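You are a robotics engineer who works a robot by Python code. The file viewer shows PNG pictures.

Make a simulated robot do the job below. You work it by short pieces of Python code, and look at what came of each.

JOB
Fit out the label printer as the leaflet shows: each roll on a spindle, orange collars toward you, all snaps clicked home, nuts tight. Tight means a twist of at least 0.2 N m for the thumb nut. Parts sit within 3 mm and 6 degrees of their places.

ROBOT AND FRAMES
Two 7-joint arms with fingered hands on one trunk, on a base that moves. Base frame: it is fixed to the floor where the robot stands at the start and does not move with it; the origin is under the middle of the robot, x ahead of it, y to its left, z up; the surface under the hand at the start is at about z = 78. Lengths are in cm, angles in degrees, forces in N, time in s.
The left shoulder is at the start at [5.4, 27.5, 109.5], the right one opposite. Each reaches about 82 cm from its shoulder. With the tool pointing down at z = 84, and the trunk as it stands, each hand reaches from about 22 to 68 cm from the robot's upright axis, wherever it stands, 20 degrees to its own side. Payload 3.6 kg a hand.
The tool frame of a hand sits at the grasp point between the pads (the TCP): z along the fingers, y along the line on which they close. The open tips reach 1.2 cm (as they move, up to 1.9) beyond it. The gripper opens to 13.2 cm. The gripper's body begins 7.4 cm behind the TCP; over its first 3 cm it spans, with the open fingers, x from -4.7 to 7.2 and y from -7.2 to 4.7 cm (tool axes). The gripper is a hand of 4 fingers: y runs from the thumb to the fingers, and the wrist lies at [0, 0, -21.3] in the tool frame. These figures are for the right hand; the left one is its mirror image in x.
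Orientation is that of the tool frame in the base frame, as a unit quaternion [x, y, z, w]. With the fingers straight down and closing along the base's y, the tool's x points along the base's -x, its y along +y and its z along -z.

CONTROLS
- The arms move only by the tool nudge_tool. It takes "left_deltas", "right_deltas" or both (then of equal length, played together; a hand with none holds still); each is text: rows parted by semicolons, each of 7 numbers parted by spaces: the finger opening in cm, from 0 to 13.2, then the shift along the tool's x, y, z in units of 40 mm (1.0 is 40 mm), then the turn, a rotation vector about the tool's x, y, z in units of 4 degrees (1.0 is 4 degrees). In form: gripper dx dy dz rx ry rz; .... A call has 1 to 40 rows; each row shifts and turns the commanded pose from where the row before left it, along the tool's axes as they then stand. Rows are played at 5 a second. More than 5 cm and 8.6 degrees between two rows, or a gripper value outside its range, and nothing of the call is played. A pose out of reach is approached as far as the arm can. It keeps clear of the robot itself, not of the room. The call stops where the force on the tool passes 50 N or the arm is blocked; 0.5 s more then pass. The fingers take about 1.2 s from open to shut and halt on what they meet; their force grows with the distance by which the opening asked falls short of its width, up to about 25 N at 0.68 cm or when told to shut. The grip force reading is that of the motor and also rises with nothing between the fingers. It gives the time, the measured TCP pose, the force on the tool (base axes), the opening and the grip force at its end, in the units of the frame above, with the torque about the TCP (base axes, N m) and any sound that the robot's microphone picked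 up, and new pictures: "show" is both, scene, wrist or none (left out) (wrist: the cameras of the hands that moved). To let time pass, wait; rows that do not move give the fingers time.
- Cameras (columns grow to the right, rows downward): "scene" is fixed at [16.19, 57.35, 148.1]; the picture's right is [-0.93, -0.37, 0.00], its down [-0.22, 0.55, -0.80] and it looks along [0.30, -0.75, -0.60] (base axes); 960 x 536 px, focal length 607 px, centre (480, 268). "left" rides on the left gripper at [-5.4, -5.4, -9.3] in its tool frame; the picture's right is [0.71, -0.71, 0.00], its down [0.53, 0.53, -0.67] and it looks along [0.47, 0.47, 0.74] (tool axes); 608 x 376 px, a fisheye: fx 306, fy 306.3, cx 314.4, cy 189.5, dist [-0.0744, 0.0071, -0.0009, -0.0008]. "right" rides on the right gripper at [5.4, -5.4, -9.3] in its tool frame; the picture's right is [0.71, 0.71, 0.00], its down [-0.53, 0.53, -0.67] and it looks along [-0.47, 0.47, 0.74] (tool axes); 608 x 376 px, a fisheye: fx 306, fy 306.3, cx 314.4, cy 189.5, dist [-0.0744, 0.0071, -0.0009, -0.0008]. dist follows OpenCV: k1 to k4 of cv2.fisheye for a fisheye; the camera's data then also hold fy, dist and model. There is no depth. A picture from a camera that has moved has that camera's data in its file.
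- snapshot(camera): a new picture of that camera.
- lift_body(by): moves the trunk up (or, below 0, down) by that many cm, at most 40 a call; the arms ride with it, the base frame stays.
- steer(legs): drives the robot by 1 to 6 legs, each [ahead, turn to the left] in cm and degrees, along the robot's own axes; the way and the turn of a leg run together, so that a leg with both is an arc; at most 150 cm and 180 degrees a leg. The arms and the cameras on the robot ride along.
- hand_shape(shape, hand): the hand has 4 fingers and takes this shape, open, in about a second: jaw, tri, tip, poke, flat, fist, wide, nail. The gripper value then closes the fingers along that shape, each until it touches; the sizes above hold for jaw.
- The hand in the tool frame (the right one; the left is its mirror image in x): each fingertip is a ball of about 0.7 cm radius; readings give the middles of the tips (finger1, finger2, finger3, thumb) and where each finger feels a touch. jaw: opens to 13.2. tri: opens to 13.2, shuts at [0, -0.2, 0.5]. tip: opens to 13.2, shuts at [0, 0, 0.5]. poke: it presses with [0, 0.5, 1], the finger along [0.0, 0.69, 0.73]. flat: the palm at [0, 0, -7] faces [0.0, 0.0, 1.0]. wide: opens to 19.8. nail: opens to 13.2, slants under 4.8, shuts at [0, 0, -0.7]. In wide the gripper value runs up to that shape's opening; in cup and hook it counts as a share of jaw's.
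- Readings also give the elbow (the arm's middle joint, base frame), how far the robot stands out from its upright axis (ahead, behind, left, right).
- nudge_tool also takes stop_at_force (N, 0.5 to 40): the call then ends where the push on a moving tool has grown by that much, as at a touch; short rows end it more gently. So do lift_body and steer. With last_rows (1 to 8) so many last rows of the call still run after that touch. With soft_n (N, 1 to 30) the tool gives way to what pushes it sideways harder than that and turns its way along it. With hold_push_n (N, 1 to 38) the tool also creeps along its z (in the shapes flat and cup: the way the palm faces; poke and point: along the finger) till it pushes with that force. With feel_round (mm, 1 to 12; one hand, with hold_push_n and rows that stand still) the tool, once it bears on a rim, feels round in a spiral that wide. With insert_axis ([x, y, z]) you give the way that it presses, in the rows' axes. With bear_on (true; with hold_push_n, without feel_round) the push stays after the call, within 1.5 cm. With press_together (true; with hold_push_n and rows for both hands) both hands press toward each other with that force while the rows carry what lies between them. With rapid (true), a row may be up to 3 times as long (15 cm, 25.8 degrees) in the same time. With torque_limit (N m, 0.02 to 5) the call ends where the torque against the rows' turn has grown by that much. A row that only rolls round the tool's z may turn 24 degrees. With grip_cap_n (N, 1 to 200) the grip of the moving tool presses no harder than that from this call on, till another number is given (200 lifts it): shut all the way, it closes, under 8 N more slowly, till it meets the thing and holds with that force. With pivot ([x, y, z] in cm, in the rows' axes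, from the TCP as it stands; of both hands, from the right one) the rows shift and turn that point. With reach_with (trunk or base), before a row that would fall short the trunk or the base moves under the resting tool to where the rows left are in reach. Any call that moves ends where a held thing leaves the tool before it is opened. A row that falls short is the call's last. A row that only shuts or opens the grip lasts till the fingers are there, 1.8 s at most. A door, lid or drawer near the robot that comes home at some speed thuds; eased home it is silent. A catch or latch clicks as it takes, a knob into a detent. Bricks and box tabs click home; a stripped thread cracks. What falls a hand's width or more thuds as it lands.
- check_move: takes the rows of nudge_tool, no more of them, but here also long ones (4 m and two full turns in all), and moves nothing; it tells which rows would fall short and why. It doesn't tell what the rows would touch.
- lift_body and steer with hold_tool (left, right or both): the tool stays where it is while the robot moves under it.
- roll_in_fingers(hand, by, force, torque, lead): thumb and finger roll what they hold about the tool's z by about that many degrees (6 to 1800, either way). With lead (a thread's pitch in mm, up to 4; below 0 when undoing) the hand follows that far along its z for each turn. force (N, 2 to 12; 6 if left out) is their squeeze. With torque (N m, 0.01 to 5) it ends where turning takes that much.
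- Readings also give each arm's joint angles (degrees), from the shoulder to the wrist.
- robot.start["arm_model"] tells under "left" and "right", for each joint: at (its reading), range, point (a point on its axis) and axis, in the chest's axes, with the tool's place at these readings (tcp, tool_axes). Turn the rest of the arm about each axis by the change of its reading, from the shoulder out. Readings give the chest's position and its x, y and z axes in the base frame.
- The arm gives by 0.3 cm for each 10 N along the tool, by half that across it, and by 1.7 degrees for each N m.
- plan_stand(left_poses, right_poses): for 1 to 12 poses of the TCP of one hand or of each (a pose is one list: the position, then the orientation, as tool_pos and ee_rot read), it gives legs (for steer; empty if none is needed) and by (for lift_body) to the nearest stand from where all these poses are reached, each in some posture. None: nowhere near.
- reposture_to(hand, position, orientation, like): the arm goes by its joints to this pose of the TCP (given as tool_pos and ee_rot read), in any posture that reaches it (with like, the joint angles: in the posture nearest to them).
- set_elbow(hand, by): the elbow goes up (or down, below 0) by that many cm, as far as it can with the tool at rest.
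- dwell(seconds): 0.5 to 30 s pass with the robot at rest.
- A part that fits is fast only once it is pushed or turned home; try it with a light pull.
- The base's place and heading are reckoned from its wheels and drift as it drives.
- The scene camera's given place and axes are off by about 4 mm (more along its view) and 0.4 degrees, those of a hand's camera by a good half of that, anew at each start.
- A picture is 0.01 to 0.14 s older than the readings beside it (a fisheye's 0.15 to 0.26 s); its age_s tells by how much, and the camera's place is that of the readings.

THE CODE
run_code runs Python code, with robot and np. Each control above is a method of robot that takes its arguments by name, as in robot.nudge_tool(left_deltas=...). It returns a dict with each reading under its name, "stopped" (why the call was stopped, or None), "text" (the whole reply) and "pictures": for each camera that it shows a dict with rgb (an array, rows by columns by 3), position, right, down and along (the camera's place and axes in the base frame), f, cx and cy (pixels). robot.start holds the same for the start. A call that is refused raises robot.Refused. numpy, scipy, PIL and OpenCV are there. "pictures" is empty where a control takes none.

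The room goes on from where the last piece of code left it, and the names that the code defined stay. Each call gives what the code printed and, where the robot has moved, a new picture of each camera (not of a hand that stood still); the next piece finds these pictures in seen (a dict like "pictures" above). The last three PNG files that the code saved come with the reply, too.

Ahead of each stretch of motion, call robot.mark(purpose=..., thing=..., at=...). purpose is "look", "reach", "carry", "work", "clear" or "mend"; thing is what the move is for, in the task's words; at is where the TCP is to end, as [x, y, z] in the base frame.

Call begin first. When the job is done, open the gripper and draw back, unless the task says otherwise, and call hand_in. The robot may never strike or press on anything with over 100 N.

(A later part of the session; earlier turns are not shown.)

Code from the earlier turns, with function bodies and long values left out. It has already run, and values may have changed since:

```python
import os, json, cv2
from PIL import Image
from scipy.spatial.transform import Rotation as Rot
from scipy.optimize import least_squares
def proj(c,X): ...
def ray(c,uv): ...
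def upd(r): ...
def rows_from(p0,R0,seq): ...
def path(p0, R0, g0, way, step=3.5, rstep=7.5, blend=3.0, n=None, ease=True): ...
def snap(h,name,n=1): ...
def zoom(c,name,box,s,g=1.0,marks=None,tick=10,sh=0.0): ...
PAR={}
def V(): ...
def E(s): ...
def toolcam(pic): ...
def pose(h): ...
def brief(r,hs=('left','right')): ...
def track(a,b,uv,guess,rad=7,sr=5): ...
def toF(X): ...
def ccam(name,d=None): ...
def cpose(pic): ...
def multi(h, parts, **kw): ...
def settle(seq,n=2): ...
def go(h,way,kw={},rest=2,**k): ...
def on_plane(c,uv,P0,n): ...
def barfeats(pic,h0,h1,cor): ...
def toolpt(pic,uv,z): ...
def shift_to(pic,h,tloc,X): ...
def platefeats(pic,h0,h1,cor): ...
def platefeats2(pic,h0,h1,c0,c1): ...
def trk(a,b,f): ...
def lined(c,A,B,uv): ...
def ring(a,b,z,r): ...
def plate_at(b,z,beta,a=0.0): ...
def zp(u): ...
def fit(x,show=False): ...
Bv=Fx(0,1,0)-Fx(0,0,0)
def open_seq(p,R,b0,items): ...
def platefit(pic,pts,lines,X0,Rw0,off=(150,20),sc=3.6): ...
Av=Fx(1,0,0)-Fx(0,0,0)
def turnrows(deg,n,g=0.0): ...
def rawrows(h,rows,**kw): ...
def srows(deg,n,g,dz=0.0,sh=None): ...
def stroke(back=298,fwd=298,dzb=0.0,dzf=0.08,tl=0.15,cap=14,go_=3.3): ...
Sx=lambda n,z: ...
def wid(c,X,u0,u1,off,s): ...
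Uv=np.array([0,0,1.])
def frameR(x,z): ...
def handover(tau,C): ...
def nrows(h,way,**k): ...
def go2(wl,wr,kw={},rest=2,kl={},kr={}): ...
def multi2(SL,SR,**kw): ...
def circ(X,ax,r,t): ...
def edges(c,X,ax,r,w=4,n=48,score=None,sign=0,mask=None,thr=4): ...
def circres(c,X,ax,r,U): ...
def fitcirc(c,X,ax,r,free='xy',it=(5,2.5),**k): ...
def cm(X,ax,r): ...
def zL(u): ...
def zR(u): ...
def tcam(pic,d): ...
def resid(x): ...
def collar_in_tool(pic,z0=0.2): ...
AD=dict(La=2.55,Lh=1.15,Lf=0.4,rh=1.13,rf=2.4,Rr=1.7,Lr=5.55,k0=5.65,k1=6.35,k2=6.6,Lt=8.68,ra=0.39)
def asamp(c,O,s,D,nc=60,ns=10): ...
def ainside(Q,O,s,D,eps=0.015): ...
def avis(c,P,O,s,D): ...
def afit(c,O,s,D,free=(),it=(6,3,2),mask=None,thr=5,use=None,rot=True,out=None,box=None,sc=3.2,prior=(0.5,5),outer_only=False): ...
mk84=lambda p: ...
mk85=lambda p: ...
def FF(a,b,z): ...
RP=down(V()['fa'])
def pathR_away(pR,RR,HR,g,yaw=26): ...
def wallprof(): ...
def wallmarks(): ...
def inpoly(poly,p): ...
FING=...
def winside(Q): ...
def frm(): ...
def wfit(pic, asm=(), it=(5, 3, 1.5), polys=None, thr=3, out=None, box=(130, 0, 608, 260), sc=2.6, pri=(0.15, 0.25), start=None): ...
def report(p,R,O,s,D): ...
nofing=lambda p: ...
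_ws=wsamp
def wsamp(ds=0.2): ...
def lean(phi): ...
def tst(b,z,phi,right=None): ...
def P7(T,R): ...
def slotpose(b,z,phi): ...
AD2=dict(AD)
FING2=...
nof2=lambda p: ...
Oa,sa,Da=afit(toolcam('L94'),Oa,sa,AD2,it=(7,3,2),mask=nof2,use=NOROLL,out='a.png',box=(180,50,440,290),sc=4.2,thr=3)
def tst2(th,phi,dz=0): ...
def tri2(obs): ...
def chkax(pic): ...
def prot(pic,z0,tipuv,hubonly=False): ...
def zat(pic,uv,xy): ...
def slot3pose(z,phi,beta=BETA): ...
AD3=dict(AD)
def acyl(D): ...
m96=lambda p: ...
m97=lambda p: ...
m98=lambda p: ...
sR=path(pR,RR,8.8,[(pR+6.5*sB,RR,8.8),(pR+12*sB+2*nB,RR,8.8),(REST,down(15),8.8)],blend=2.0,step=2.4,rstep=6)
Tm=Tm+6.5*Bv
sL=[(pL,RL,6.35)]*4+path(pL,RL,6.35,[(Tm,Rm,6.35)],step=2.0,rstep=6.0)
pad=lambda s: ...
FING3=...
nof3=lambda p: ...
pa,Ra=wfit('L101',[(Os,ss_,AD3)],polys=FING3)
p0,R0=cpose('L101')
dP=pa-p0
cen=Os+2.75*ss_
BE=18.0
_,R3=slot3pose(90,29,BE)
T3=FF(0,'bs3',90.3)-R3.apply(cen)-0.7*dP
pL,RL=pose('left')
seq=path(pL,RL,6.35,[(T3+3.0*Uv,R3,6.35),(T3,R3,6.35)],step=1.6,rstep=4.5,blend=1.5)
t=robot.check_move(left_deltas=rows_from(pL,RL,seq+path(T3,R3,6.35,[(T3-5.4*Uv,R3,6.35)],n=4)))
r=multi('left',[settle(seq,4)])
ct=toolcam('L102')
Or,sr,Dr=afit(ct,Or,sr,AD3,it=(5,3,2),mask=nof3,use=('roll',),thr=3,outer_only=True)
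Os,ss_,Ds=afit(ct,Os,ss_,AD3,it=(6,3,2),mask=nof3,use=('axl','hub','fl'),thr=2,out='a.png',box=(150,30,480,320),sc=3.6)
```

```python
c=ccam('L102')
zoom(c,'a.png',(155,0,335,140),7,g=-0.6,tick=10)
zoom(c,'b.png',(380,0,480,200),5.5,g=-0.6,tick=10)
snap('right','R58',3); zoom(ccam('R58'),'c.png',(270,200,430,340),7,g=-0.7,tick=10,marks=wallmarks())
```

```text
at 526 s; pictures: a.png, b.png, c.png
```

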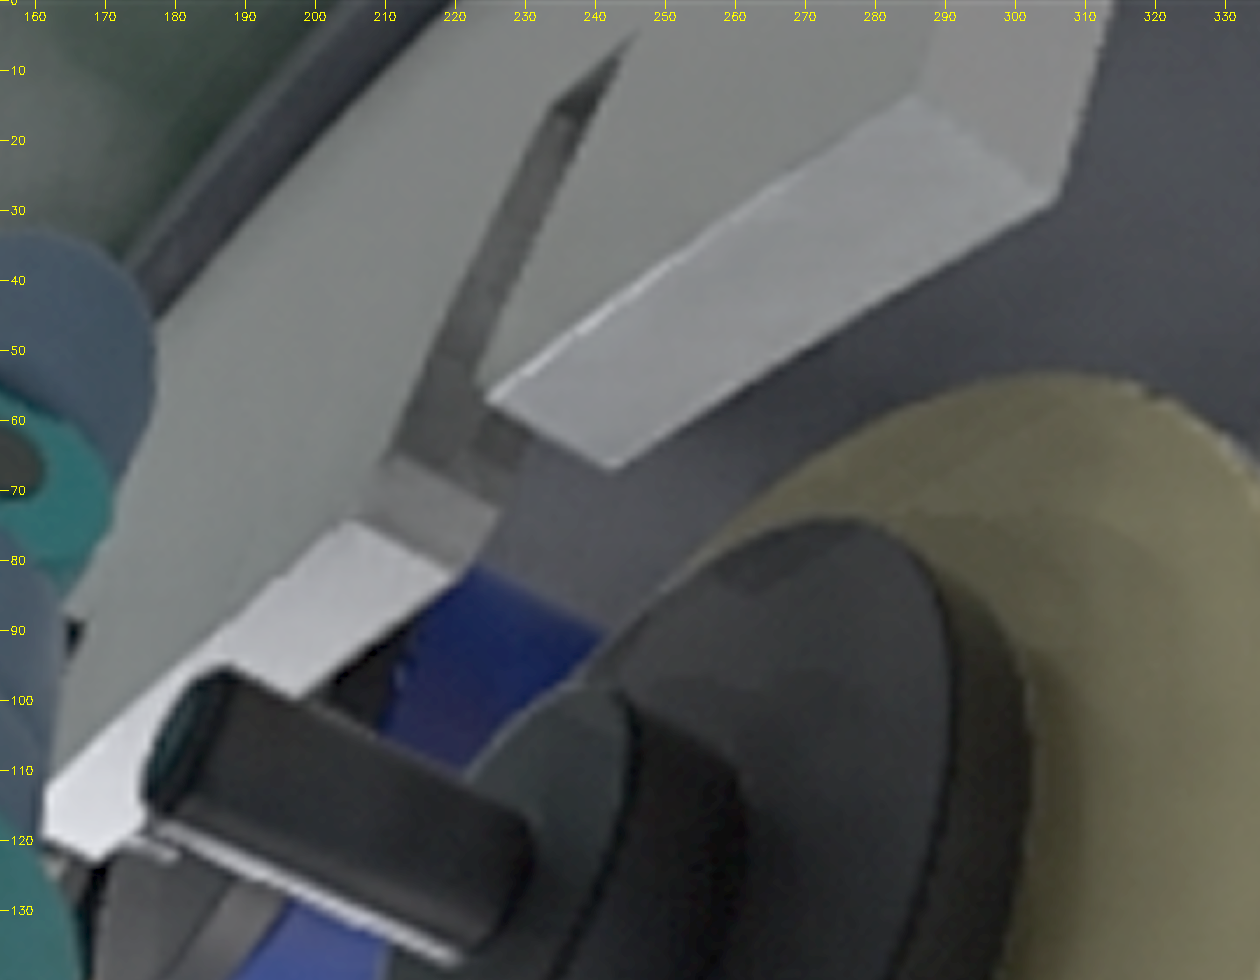

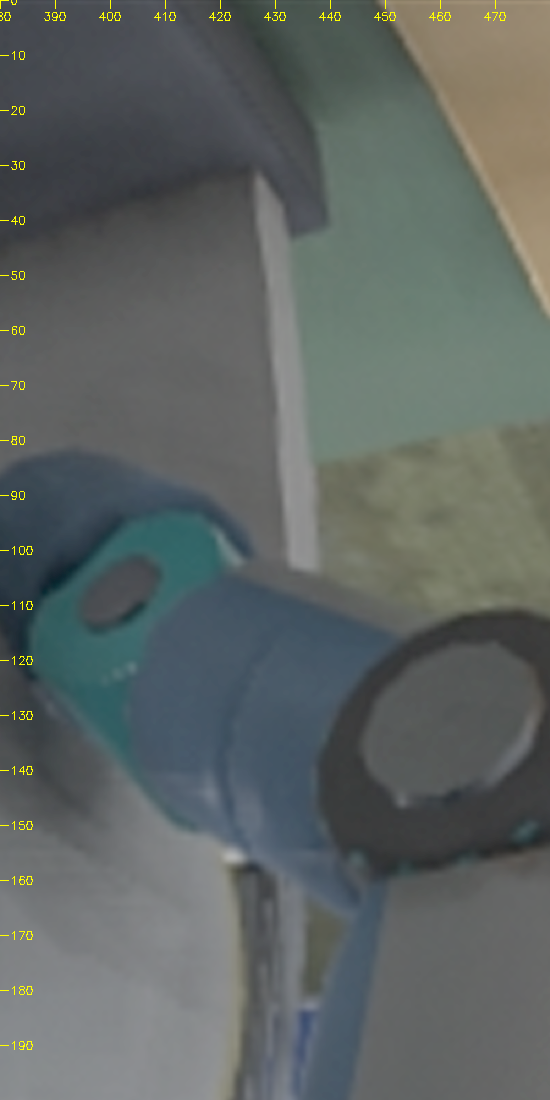

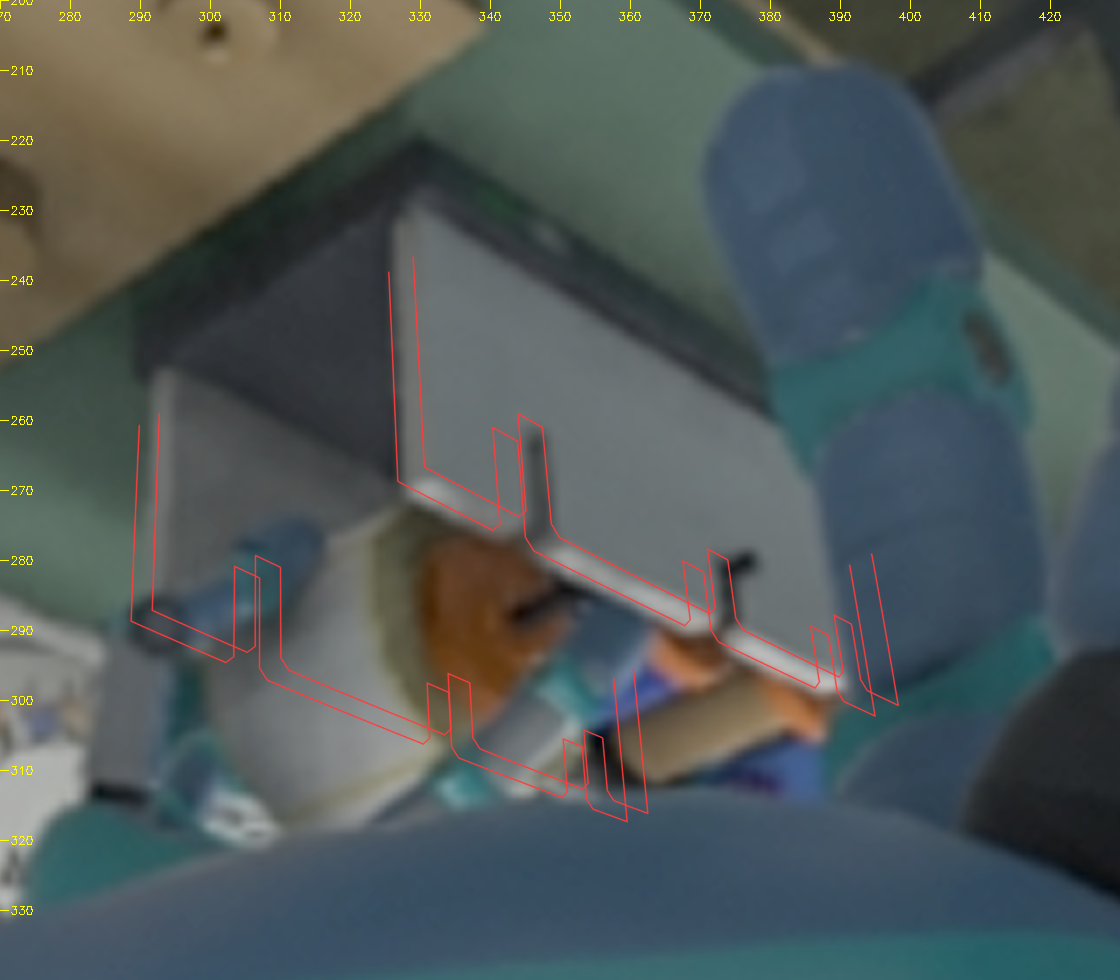

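```python
def pfit(pic,pts,lines,prior=(0.4,0.4,0.8),x0=None,show=True):
    ct=toolcam(pic); p0,R0=cpose(pic); d=V(); x0=np.zeros(6) if x0 is None else np.array(x0)
    def mk(x): return p0+x[:3],Rot.from_rotvec(np.radians(x[3:6]))*R0
    def tl(x,ex): p,R=mk(x); return R.inv().apply(E(ex.replace('bE','(bE+%.5f)'%x[6]))-p)
    def res(x):
        r=[proj(ct,tl(x,ex))-np.array(uv) for ex,uv in pts]; r=list(np.ravel(r))
        for a,b,uv in lines: r.append(lined(ct,tl(x,a),tl(x,b),np.array(uv,float)))
        return np.array(r)
    f=lambda x: np.r_[res(x)/0.6,(x[:3]-x0[:3])/prior[0],(x[3:5]-x0[3:5])/prior[1],(x[5]-x0[5])/prior[2],x[6]/0.3]
    so=least_squares(f,np.r_[x0,0],loss='soft_l1',f_scale=2,diff_step=None,x_scale=0.1,jac=lambda x: np.array([(f(x+1e-3*e)-f(x-1e-3*e))/2e-3 for e in np.eye(7)]).T)
    sd=np.sqrt(np.diag(np.linalg.inv(so.jac.T@so.jac))); print('corr',so.x.round(3),'sd',sd.round(2)); 
    if show: print(res(so.x).round(1))
    return mk(so.x)+(so.x,)
z7=lambda u,v:(155+u/7,v/7); z5=lambda u,v:(380+u/5.5,v/5.5)
pts=[('F(wo,bs3+sw+ch,zt)',z7(345,520)),('F(wi,bs3+sw+ch,zt)',z7(455,578)),('F(wo,bs3+sw,zt-ch)',z7(392,457)),('F(wi,bs3+sw,zt-ch)',z7(499,512)),('F(wo,bs3-sw-ch,zt)',z7(486,398)),('F(wi,bs3-sw-ch,zt)',z7(612,469)),('F(wo,bs3+sw,zs3)',z7(551,106)),('F(wo,bs3-sw,zs3)',z7(637,33)),('F(wo,bE,zt)',z7(912,94)),('F(wi,bE,zt)',z7(1056,201)),('F(wi,bs2-sw-ch,zt)',z7(95,861))]
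ln=[('F(-wi,bE,zt)','F(-wi,bE,80)',z5(256,200)),('F(-wi,bE,zt)','F(-wi,bE,80)',z5(286,540)),('F(-wo,bE,zt)','F(-wo,bE,80)',z5(319,550)),('F(-wo,bE,zt)','F(-wo,bE,80)',z5(299,290)),('F(wi,bE,zt)','F(wi,bE,80)',z7(1112,5))]
pa,Ra,xa=pfit('L102',pts,ln,x0=[-0.05,-0.25,0,0.3,0.1,-0.6]); report(pa,Ra,Os,ss_,AD3)
print('with the roll axis'); report(pa,Ra,Os,sr,AD3)
# near wall end seen from earlier pictures
for pic,pp_,RR_ in (('L94',)+wfit('L94',[(Oa,sa,AD2)],polys=FING2),):
    ct=toolcam(pic); 
    for nm,uv,a in (('inner',(130+1100/2.6,215/2.6),-4.14),('outer',(130+1112/2.6,247/2.6),-4.94)):
        dd=RR_.apply(np.ravel(ray(ct,np.array([uv])))); o=pp_+RR_.apply(ct['position']); X=o+dd*(88.11-o[2])/dd[2]; print(nm,toF(X).round(2))
```

```text
corr [-0.22 -0.09 -0.14  0.09 -0.06 -0.46  0.14] sd [0.02 0.05 0.04 0.18 0.27 0.14 0.03]
[-0.2 -1.   1.3 -0.1 -1.1 -0.7  0.9  0.9 -0.6  0.   0.2  0.8 -0.5  0.  -0.2 -0.2 -0.5 -0.5  0.4  0.5  0.7 -0.1 -0.4 -0.1  0.2  0.7 -0.3]
   far axle at wall [  4.31 -18.15  90.02]
   far hub end [  3.74 -18.15  90.02]
   mid [ -0.24 -18.14  90.  ]
   near hub end [ -4.21 -18.14  89.98]
   near axle at wall [ -4.79 -18.14  89.97]
with the roll axis
   far axle at wall [  4.31 -18.19  90.03]
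   far hub end [  3.74 -18.18  90.02]
   mid [ -0.24 -18.08  89.99]
   near hub end [ -4.21 -17.97  89.96]
   near axle at wall [ -4.79 -17.96  89.95]
walls 178/183 rms 0.38 corr [ 0.01  0.13 -0.07 -0.    0.17 -0.11] TCP in frame [  0.03 -10.63  90.19]
inner [ -4.15 -21.89  88.11]
outer [ -4.97 -21.94  88.11]
at 526 s; pictures: none, as the robot has not moved
```

```python
pL,RL=pose('left'); T=pL+0.24*Av-0.04*Bv-0.55*Uv
r=go('left',[(T,RL,6.35)],kw=dict(stop_at_force=3),rest=3,n=3)
snap('left','L103',3); ct=toolcam('L103')
def locate(pic,prev,pts,ln,x0):
    cb=toolcam(pic); p0,R0=cpose(pic); p=p0+x0[:3]; R=Rot.from_rotvec(np.radians(x0[3:6]))*R0; new=[]
    for ex,uv in pts:
        g=proj(cb,R.inv().apply(E(ex.replace('bE','(bE+0.14)'))-p))
        if not(8<g[0]<600 and 8<g[1]<368): continue
        u,v=track(prev,pic,np.array(uv),g)
        if v>0.8: new.append((ex,tuple(u)))
    return new
PAR['bE'][0]=-21.91
def wfit3(pic,asm,start,**k):
    global wsamp
    keep_=wsamp; wsamp=_ws
    try: return wfit(pic,asm,polys=FING3,start=start,pri=(0.4,0.4),**k)
    finally: wsamp=keep_
Os,ss_,Ds=afit(ct,Os,ss_,AD3,it=(4,2,1.5),mask=nof3,use=('axl','hub','fl'),thr=2); print('spindle centre',Os+2.75*ss_)
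pa,Ra=wfit3('L103',[(Os,ss_,AD3)],xa[:6],it=(5,3,1.5),out='a.png',box=(150,0,460,170),sc=4,thr=2); report(pa,Ra,Os,ss_,AD3)
```

```text
t 527.7 stopped: None
  left [37.17, -32.57, 90.04] yaw -14.82 z [-0.178, 0.524, -0.833] F [-0.03, -0.13, -0.38] T [-0.03, 0.03, -0.01] gap 6.77 grip 15.6 J [101.0, 11.7, -88.5, 48.3, -53.9, 107.8, 11.3]
  extra {'left_touch': [None, [0.03, 3.59, 0.36], None, [-0.04, -3.74, 0.44]]}
108/121 rms 0.39 O [-2.83 -0.06 -0.26] s [ 0.95 -0.    0.31] {}
spindle centre [-0.22 -0.07  0.59]
walls 85/87 rms 0.36 corr [-0.27 -0.23 -0.    0.26  0.01 -0.35] TCP in frame [  0.01 -18.42  90.04]
   far axle at wall [  4.59 -18.17  89.47]
   far hub end [  4.02 -18.17  89.47]
   mid [  0.04 -18.17  89.46]
   near hub end [ -3.93 -18.17  89.45]
   near axle at wall [ -4.51 -18.17  89.45]
at 528 s; pictures: scene, left, a.png
```

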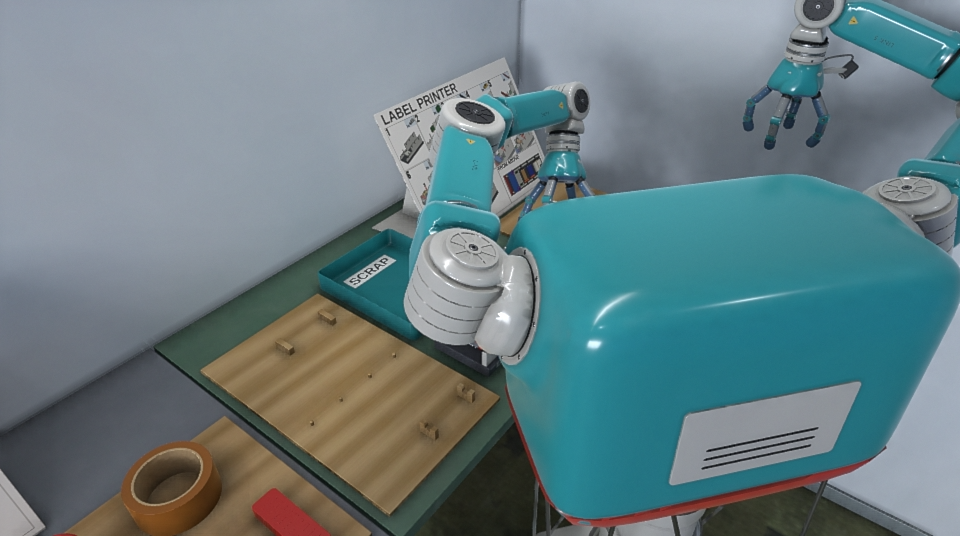

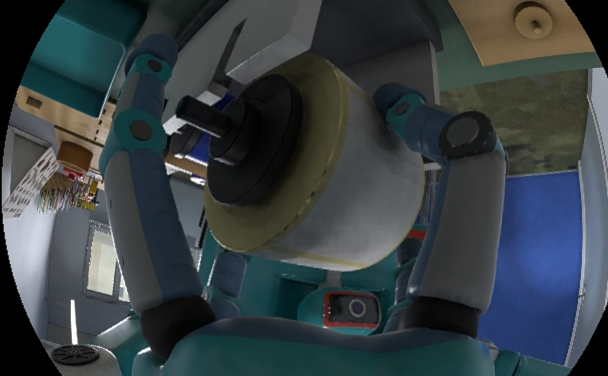

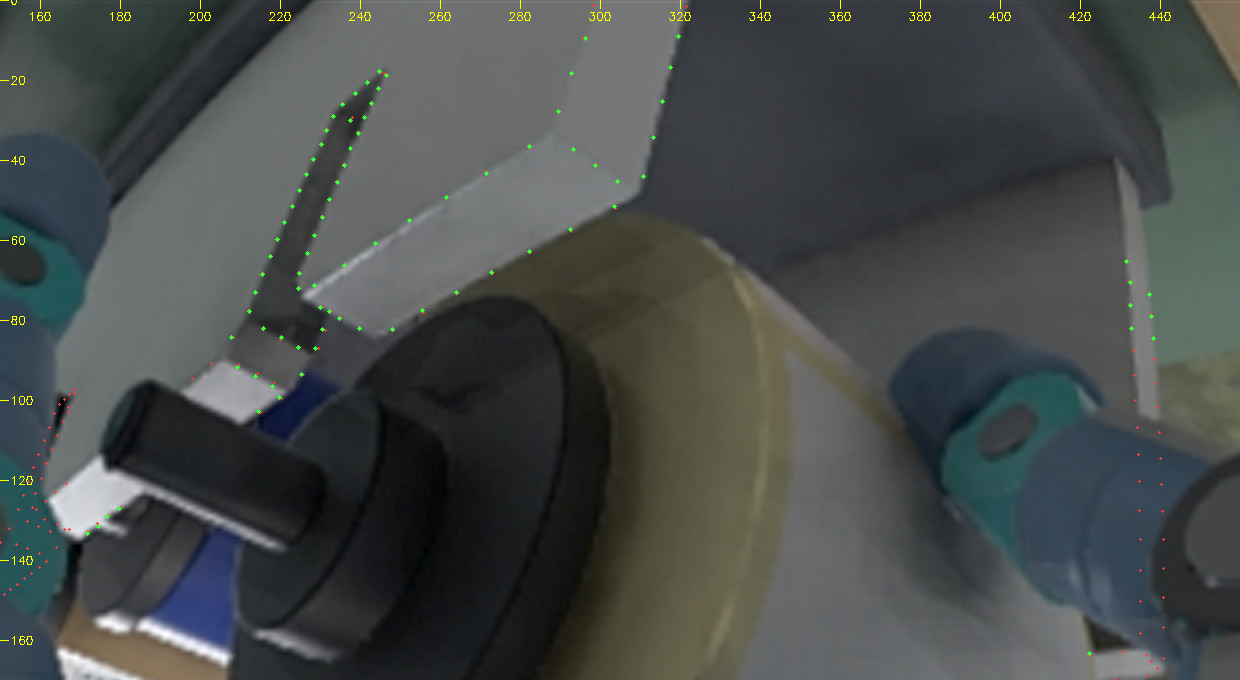

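```python
pL,RL=pose('left'); T=pL-0.04*Av+0.01*Bv-2.6*Uv
r=go('left',[(T,RL,6.35)],kw=dict(stop_at_force=2.0),rest=2,step=0.3); print(r['left_fingertips'])
snap('left','L104',3); ct=toolcam('L104'); snap('right','R59',3)
Or,sr,Dr=afit(ct,Or,sr,AD3,it=(5,3,2),mask=lambda p:nof3(p) and p[1]>180,use=('roll',),thr=3,outer_only=True)
zoom(ct,'a.png',(120,0,480,320),3.4,g=-0.6,tick=20); zoom(ccam('R59'),'b.png',(270,200,430,340),7,g=-0.7,tick=10)
```

```text
t 530.5 stopped: None
  left [37.04, -32.48, 87.51] yaw -14.82 z [-0.177, 0.524, -0.833] F [0.27, -0.07, 0.05] T [-0.03, 0.01, -0.02] gap 6.77 grip 14.7 J [98.8, 10.8, -89.4, 48.1, -55.3, 105.9, 10.5]
  extra {'left_touch': [None, [0.0, 3.63, 0.59], None, [-0.06, -3.71, 0.47]]}
[[-7.63, -0.04, 0.36], [0.04, 4.0, 0.52], [7.51, 0.01, 0.42], [-0.03, -4.12, 0.54]]
31/32 rms 0.30 O [-2.84 -0.04 -0.44] s [ 0.95 -0.    0.31] {}
at 531 s; pictures: scene, left, a.png, b.png
```

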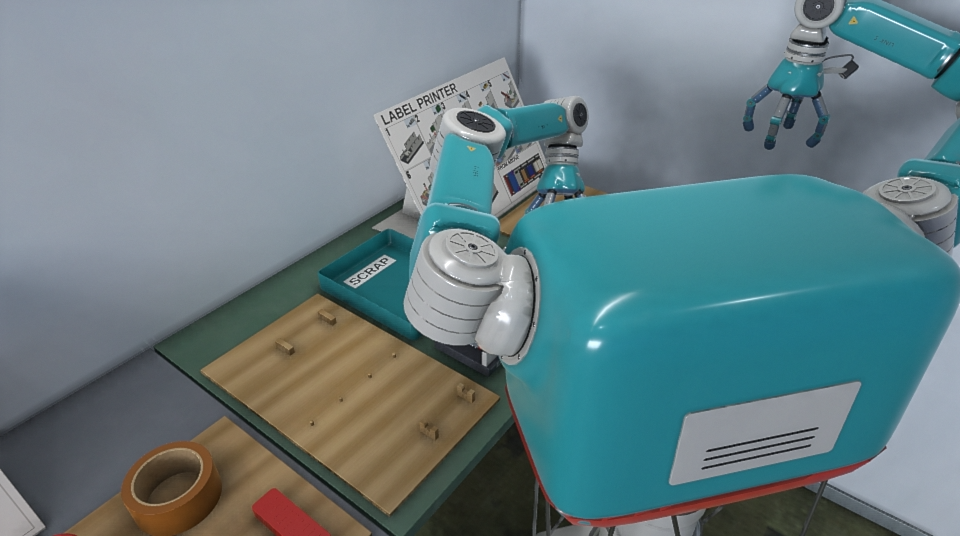

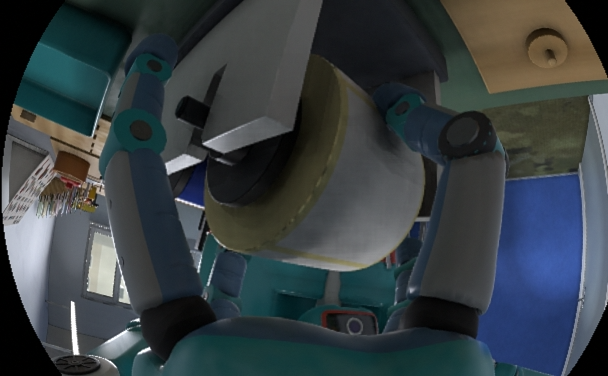

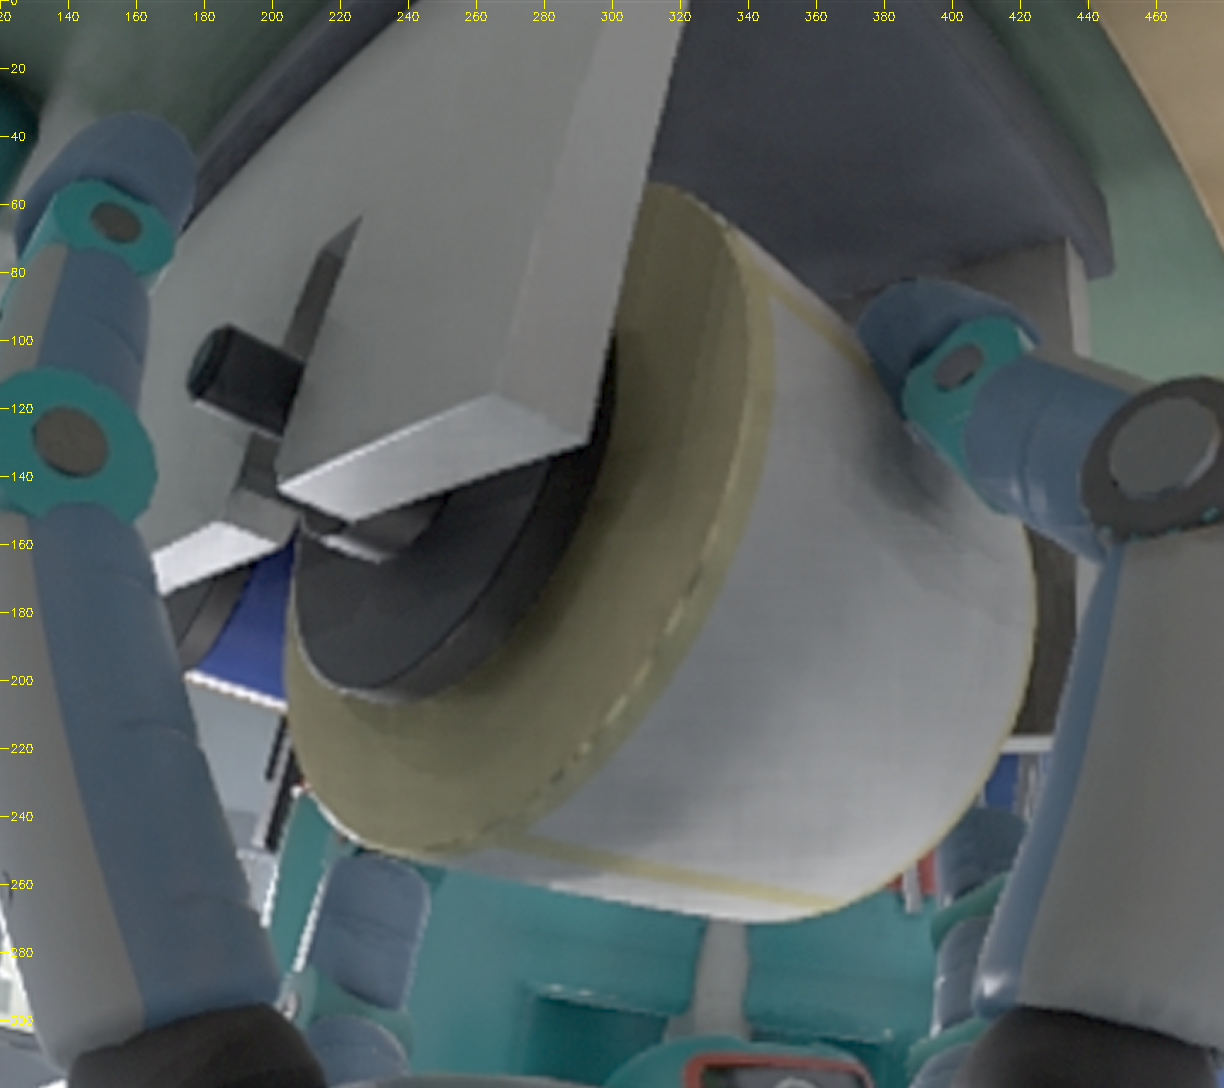

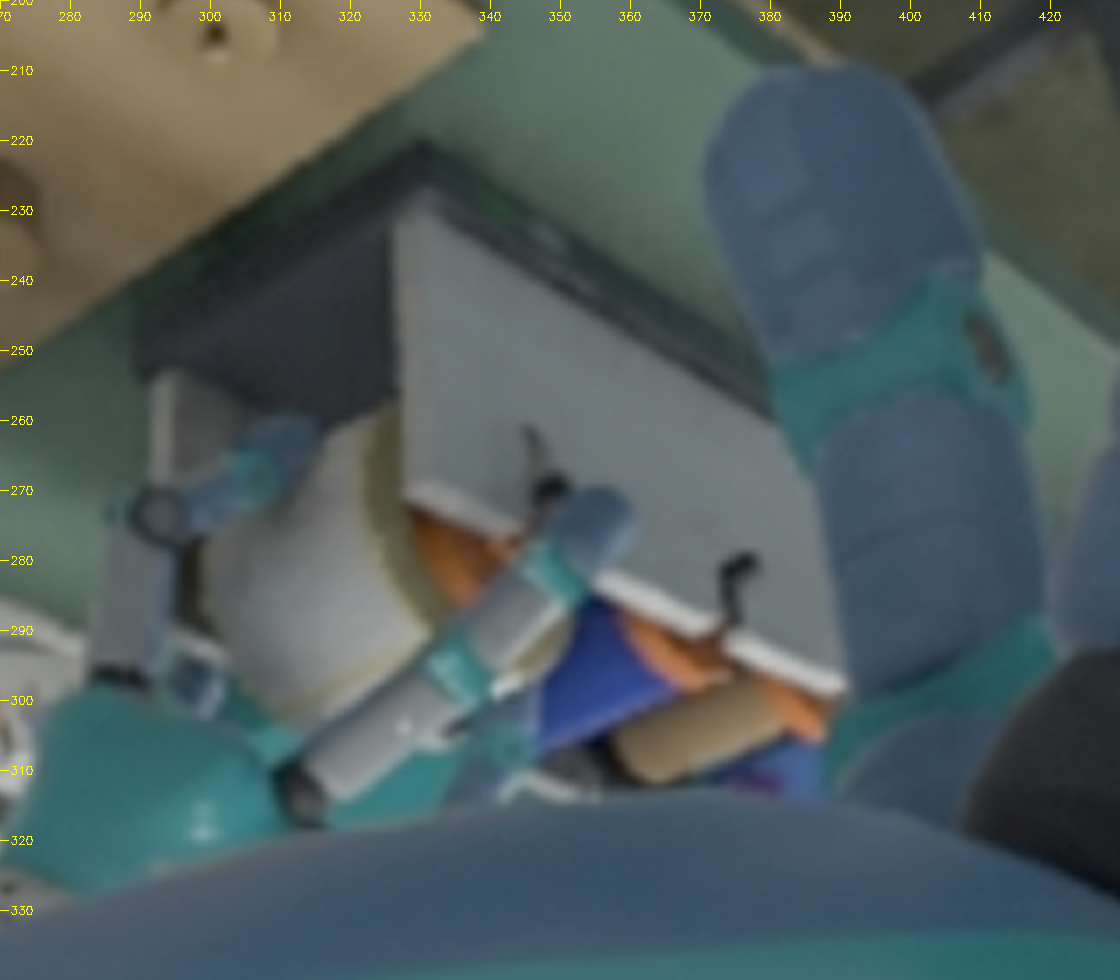

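```python
pL,RL=pose('left')
seq=path(pL,RL,6.35,[(pL-1.3*Uv,RL,6.35)],n=5,ease=False)+path(pL-1.3*Uv,RL,6.35,[(pL-2.05*Uv,RL,6.35)],n=6,ease=False)
r=multi('left',[settle(seq,2)],stop_at_force=3.0); print(r['left_fingertips'])
snap('left','L105',3); ct=toolcam('L105'); snap('right','R60',3)
Or,sr,Dr=afit(ct,Or,sr,AD3,it=(5,3,2),mask=lambda p:nof3(p) and p[1]>220,use=('roll',),thr=3,outer_only=True)
zoom(ct,'a.png',(120,0,480,320),3.4,g=-0.6,tick=20); zoom(ccam('R60'),'b.png',(270,200,430,340),7,g=-0.7,tick=10)
```

```text
t 533.2 stopped: stopped in row 11 (left hand): the force on the tool changed by as much as was asked; the commanded pose now lies on the row's line, as far along as the tool got
  left [37.07, -32.61, 85.67] yaw -14.87 z [-0.176, 0.525, -0.833] F [-0.4, -0.9, 0.6] T [-0.02, -0.03, -0.01] gap 6.77 grip 14.1 J [97.2, 9.6, -90.2, 46.7, -56.4, 104.7, 9.6]
  extra {'left_touch': [None, [0.07, 3.79, 0.42], None, [0.0, -3.64, 0.43]], 'stopped in row 11 (left hand)': "the force on the tool changed by as much as was asked; the commanded pose now lies on the row's line, as far along as the tool got"}
[[-7.63, -0.04, 0.36], [-0.02, 4.1, 0.48], [7.51, 0.01, 0.42], [0.01, -3.9, 0.41]]
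24/25 rms 0.23 O [-2.71 -0.11 -0.56] s [0.94 0.07 0.34] {}
at 533 s; pictures: scene, left, a.png, b.png
```

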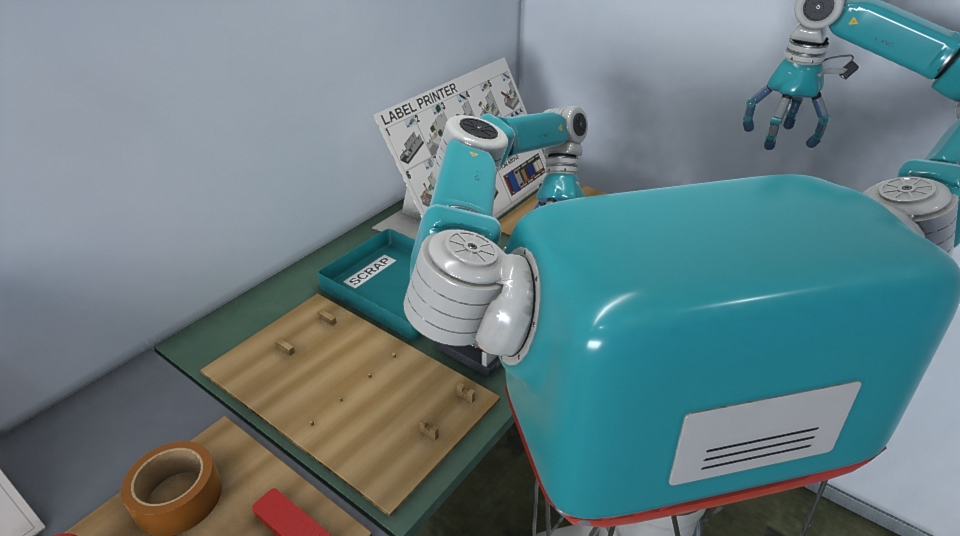

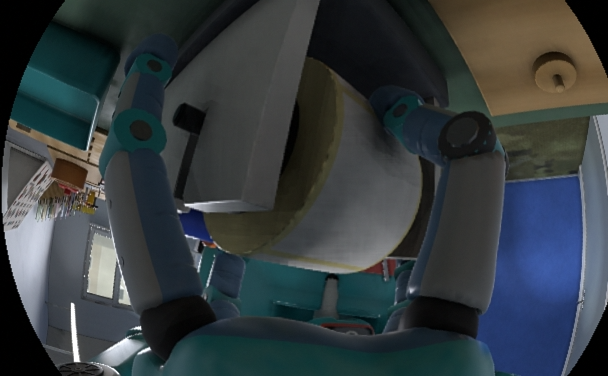

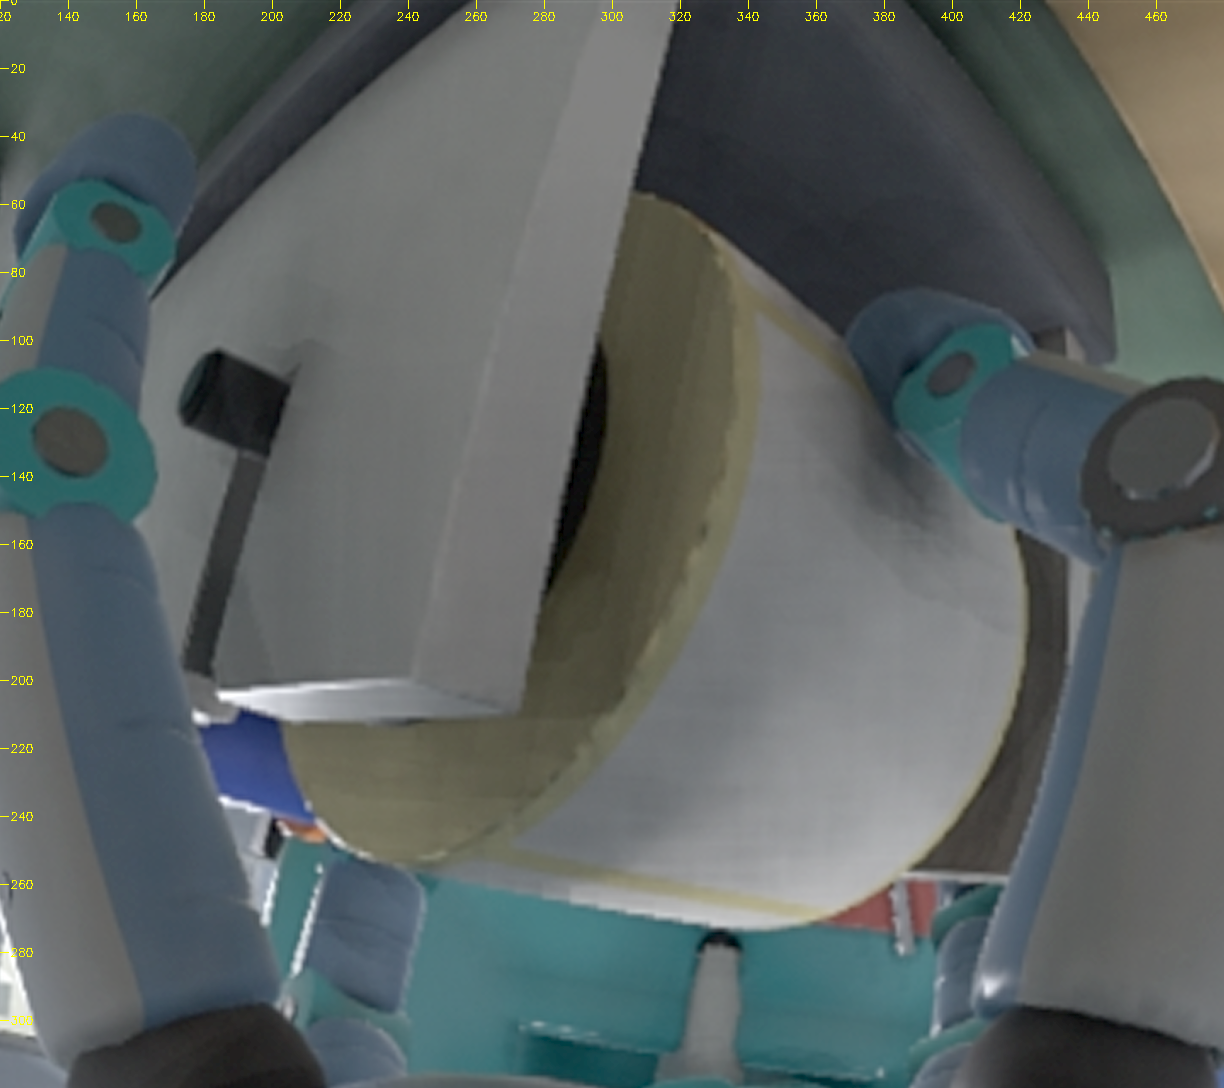

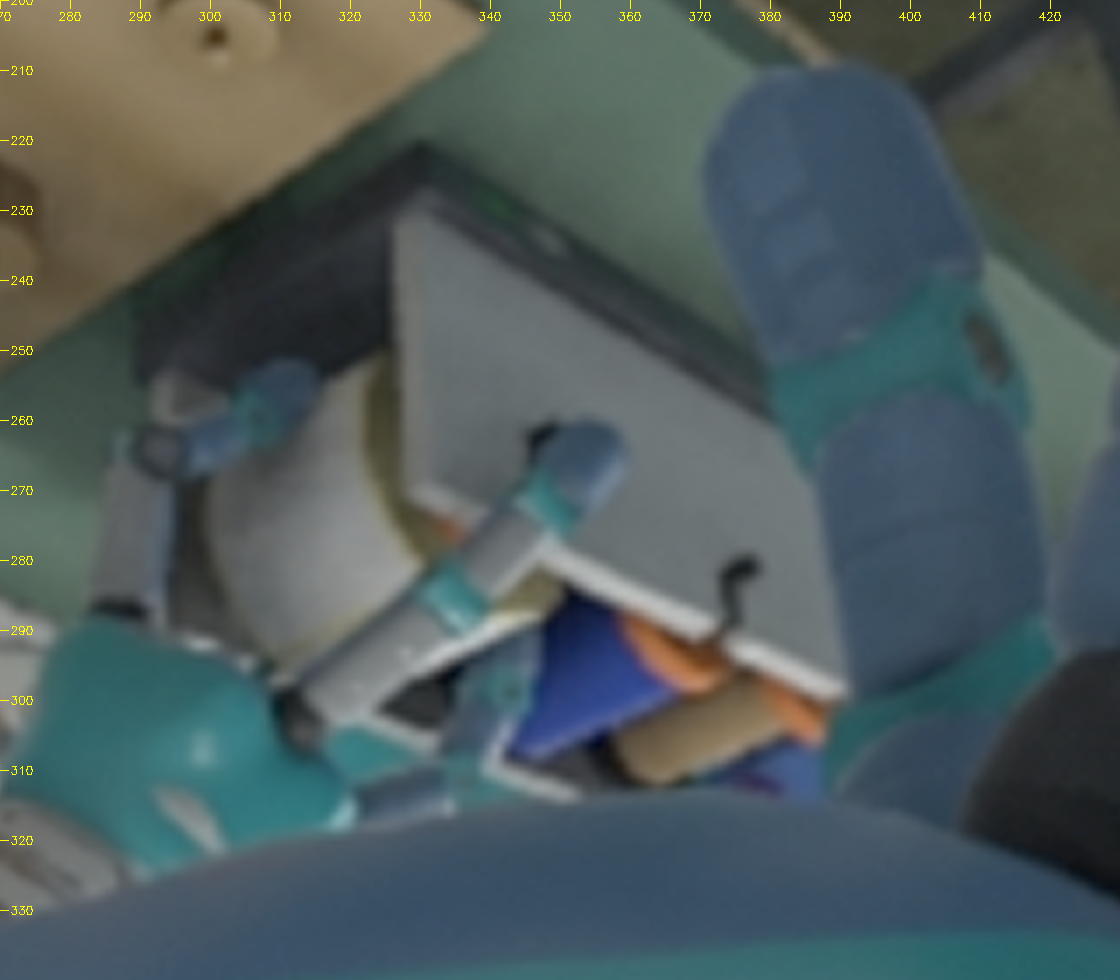

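```python
pL,RL=pose('left'); back=-lean(29).apply([0,0,1]); END=FF(1,-9,103)
seq=[(pL,RL,8.1)]*3+path(pL,RL,8.1,[(pL+2.0*back,RL,8.2),(pL+5.0*back+2.0*Uv,RL,9.5),(END,RP,13.2)],step=1.9,rstep=5,blend=2.0)
t=robot.check_move(left_deltas=rows_from(pL,RL,seq)); print(t['text'][:300]); assert 'every row' in t['text']
print([toF(q+Q.apply([0,g/2+0.7,0.5])).round(1).tolist() for q,Q,g in seq[2:]])
robot.mark(purpose='clear',thing='label roll on its spindle',at=END.round(1).tolist())
r=multi('left',[settle(seq,3)])
snap('left','L106',4); snap('right','R61',4); snap('scene','S14',3)
zoom(ccam('L106'),'a.png',(100,0,520,280),3,g=-0.75,tick=20); zoom(ccam('R61'),'b.png',(270,200,430,340),7,g=-0.7,tick=10)
```

```text
every row is in reach
left fingertips at the last pose, as now bent (base frame): [[47.8, -26.0, 102.5], [41.5, -20.1, 102.5], [33.2, -22.1, 102.6], [39.4, -27.8, 102.5]]
[[-0.0, -13.8, 87.6], [-0.0, -14.3, 88.4], [-0.0, -14.9, 90.2], [-0.0, -15.2, 92.0], [-0.0, -15.2, 93.7], [0.0, -14.3, 95.0], [0.1, -12.8, 96.1], [0.2, -11.2, 97.1], [0.3, -9.6, 98.0], [0.4, -8.0, 98.9], [0.5, -6.4, 99.8], [0.7, -4.9, 100.7], [0.8, -3.4, 101.6], [0.9, -2.2, 102.2], [1.0, -1.7, 102.5]]
t 537.8 stopped: None
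  left [40.45, -24.08, 103.01] yaw -15.12 z [0.001, -0.002, -1.0] F [-0.09, -0.1, -0.17] T [0.01, -0.03, -0.01] gap 13.19 grip 0.1 J [114.2, 49.4, -78.1, 107.3, -63.0, 88.7, 31.3]
at 538 s; pictures: scene, left, a.png, b.png
```

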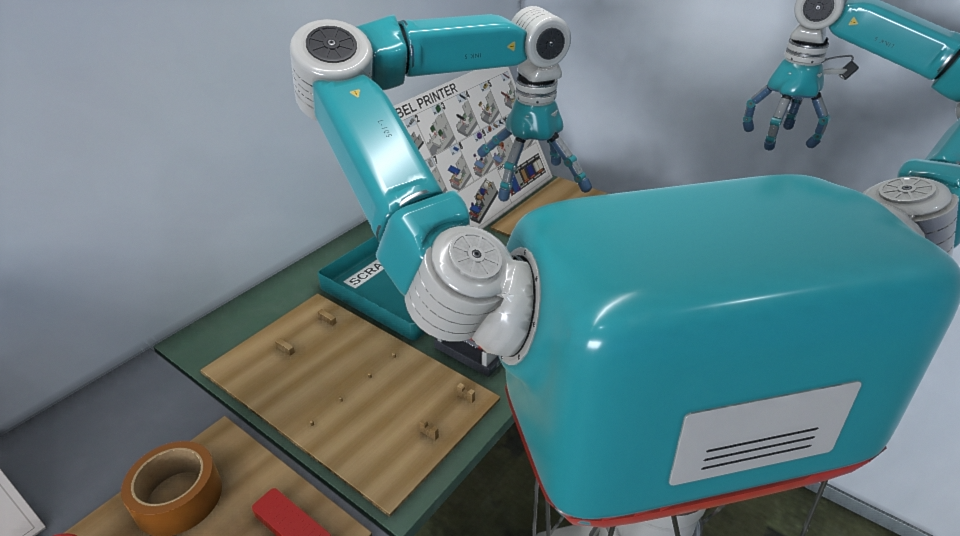

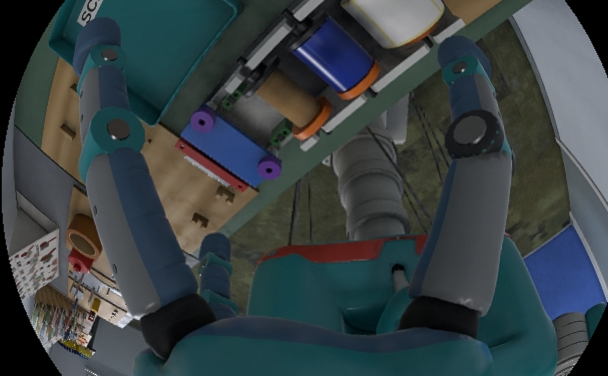

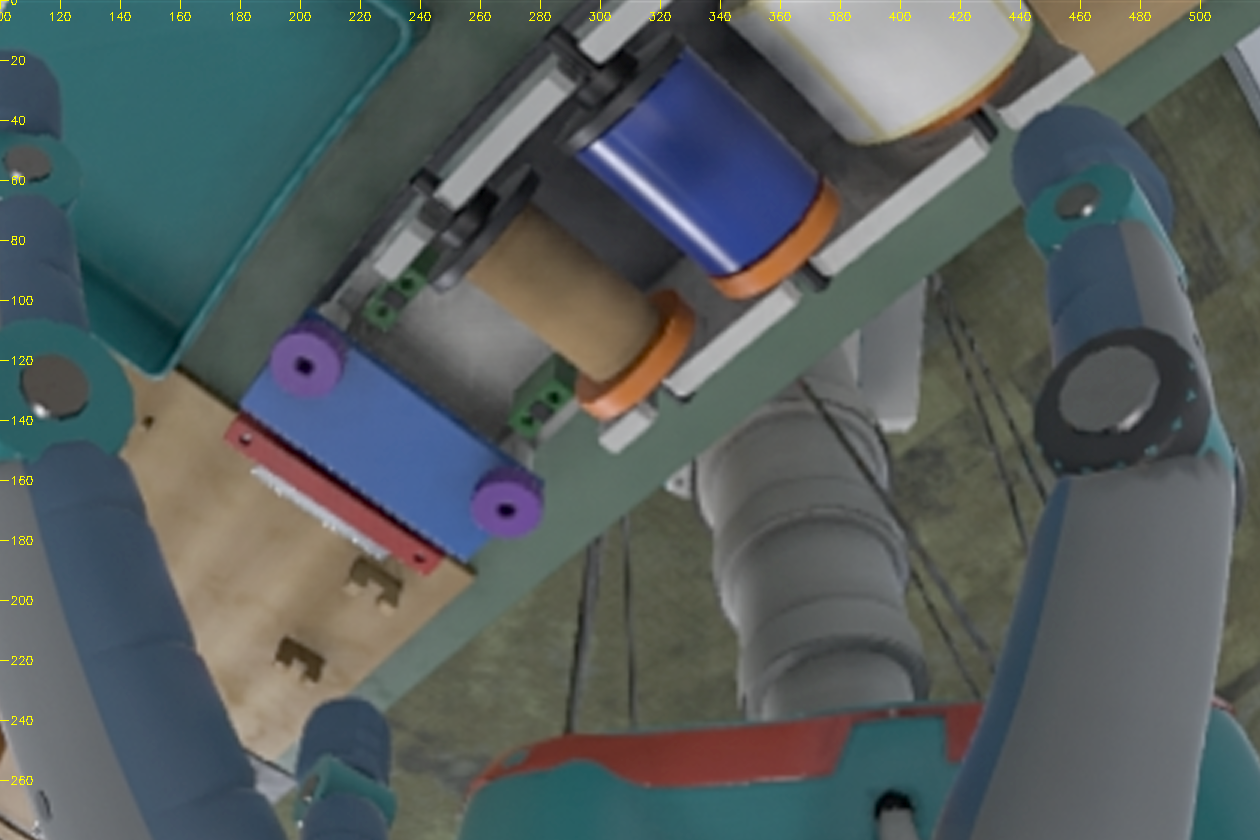

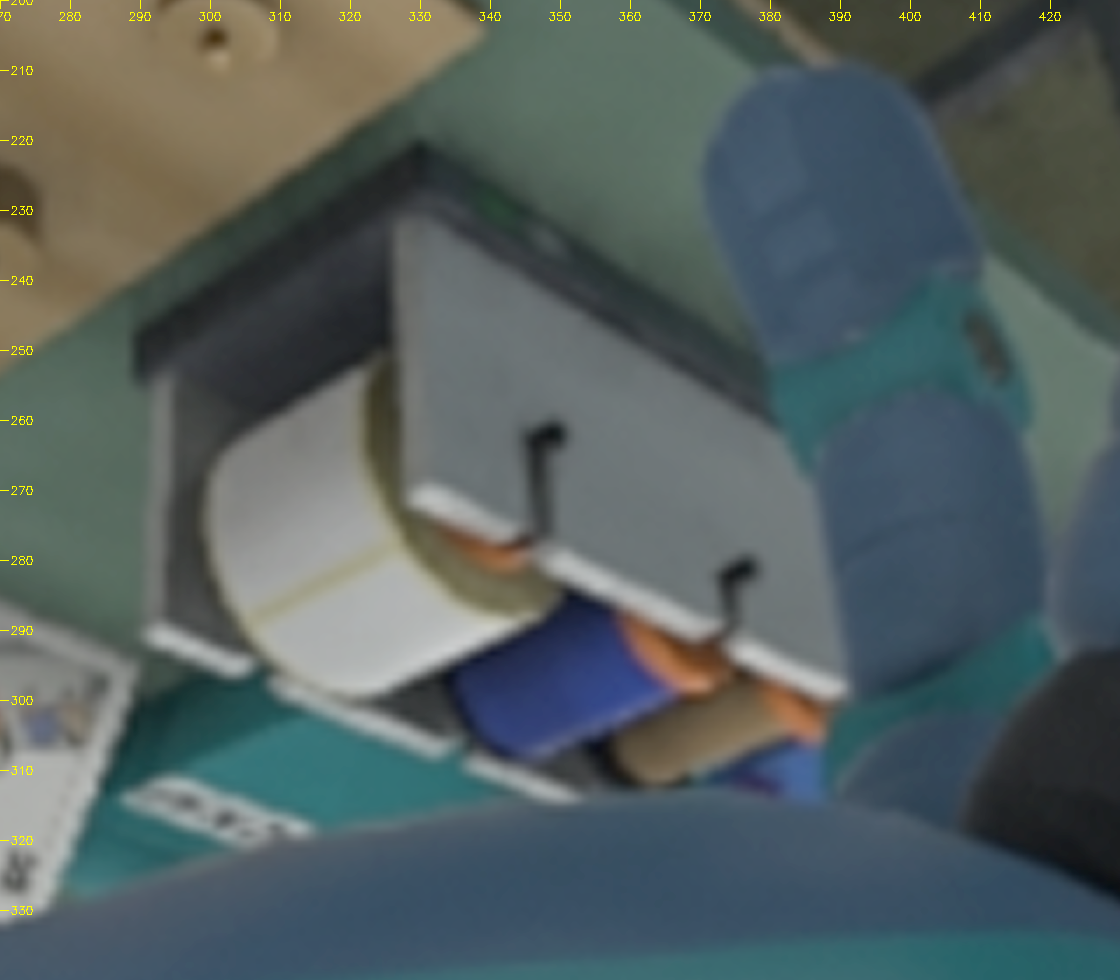

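```python
FING4=[[(70,15),(130,15),(150,130),(205,300),(215,376),(130,376),(75,170)],[(432,30),(495,30),(515,160),(500,376),(395,376),(445,150)],FING[3]]
def ftool(p,R,a,b,z): return R.inv().apply(FF(a,b,z)-p)
p0,R0=cpose('L106'); x0=np.array([-0.2,-0.2,0,0.2,0,-0.4]); pg=p0+x0[:3]; Rg=Rot.from_rotvec(np.radians(x0[3:]))*R0
specs=[('core','bs1','zs1+0.39',AD),('ribbon','bs2','zs2+0.39',AD2),('label','bs3','zs3+0.39',AD3)]
asm=[(ftool(pg,Rg,2.75,b,z),Rg.inv().apply(-Av),D_) for n,b,z,D_ in specs]
keep_=wsamp; wsamp=_ws
pf,Rf=wfit('L106',asm,polys=FING4,start=x0,pri=(0.4,0.4),it=(5,3,1.5),out='b.png',box=(180,0,500,180),sc=3.8); wsamp=keep_
ct=toolcam('L106'); I=zoom(ct,None,(165,0,465,200),4.2,g=-0.75,tick=20).copy()
for n,b,z,D_ in specs:
    O_=ftool(pf,Rf,2.75,b,z); s_=Rf.inv().apply(-Av)
    P,T_,L=asamp(ct,O_,s_,D_,nc=90,ns=20); vis,_=avis(ct,P,O_,s_,D_)
    for u in proj(ct,P[vis]): cv2.circle(I,tuple(((u-[165,0])*4.2).round().astype(int).tolist()),1,(255,60,60),-1)
    if n!='label':
        O2,s2_,D2=afit(ct,O_,s_,D_,it=(3,2),use=('fl','col'),thr=3,prior=(0.2,2),free=('k0','k1')); print(n,'mid',toF(pf+Rf.apply(O2+2.75*s2_)).round(2),'want',toF(FF(0,b,z)).round(2))
for ex in ('F(4.54,2.99,zN)','F(-4.54,2.99,zN)','F(gAa,gAb+gb,zd+gh+gAz)','F(gAa,gAb-gb,zd+gh+gAz)','F(gBa,gBb+gb,zd+gh+gBz)','F(gBa,gBb-gb,zd+gh+gBz)'):
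    cv2.drawMarker(I,tuple(((proj(ct,Rf.inv().apply(E(ex)-pf))-[165,0])*4.2).round().astype(int).tolist()),(255,255,0),cv2.MARKER_CROSS,10,1)
Image.fromarray(I).save('a.png')
Image.fromarray(np.hstack([zoom(ccam('R38'),None,(0,20,180,300),3.2,g=-0.7,tick=0),zoom(ccam('R42'),None,(0,50,180,330),3.2,g=-0.7,tick=0)])).save('c.png')
```

```text
walls 216/226 rms 0.31 corr [-0.31 -0.26  0.16  0.15  0.04 -0.45] TCP in frame [  0.95  -9.4  103.17]
145/151 rms 0.31 O [-1.68  4.83 17.29] s [ 1.   -0.    0.02] {'k0': np.float64(5.843), 'k1': np.float64(6.669)}
core mid [-0.07 -4.57 85.83] want [-0.   -4.79 86.41]
126/136 rms 0.38 O [-1.76 -1.22 17.26] s [ 1.   -0.01  0.02] {'k0': np.float64(5.837), 'k1': np.float64(6.651)}
ribbon mid [ -0.05 -10.64  85.84] want [  0.   -10.79  86.44]
at 538 s; pictures: b.png, a.png, c.png
```

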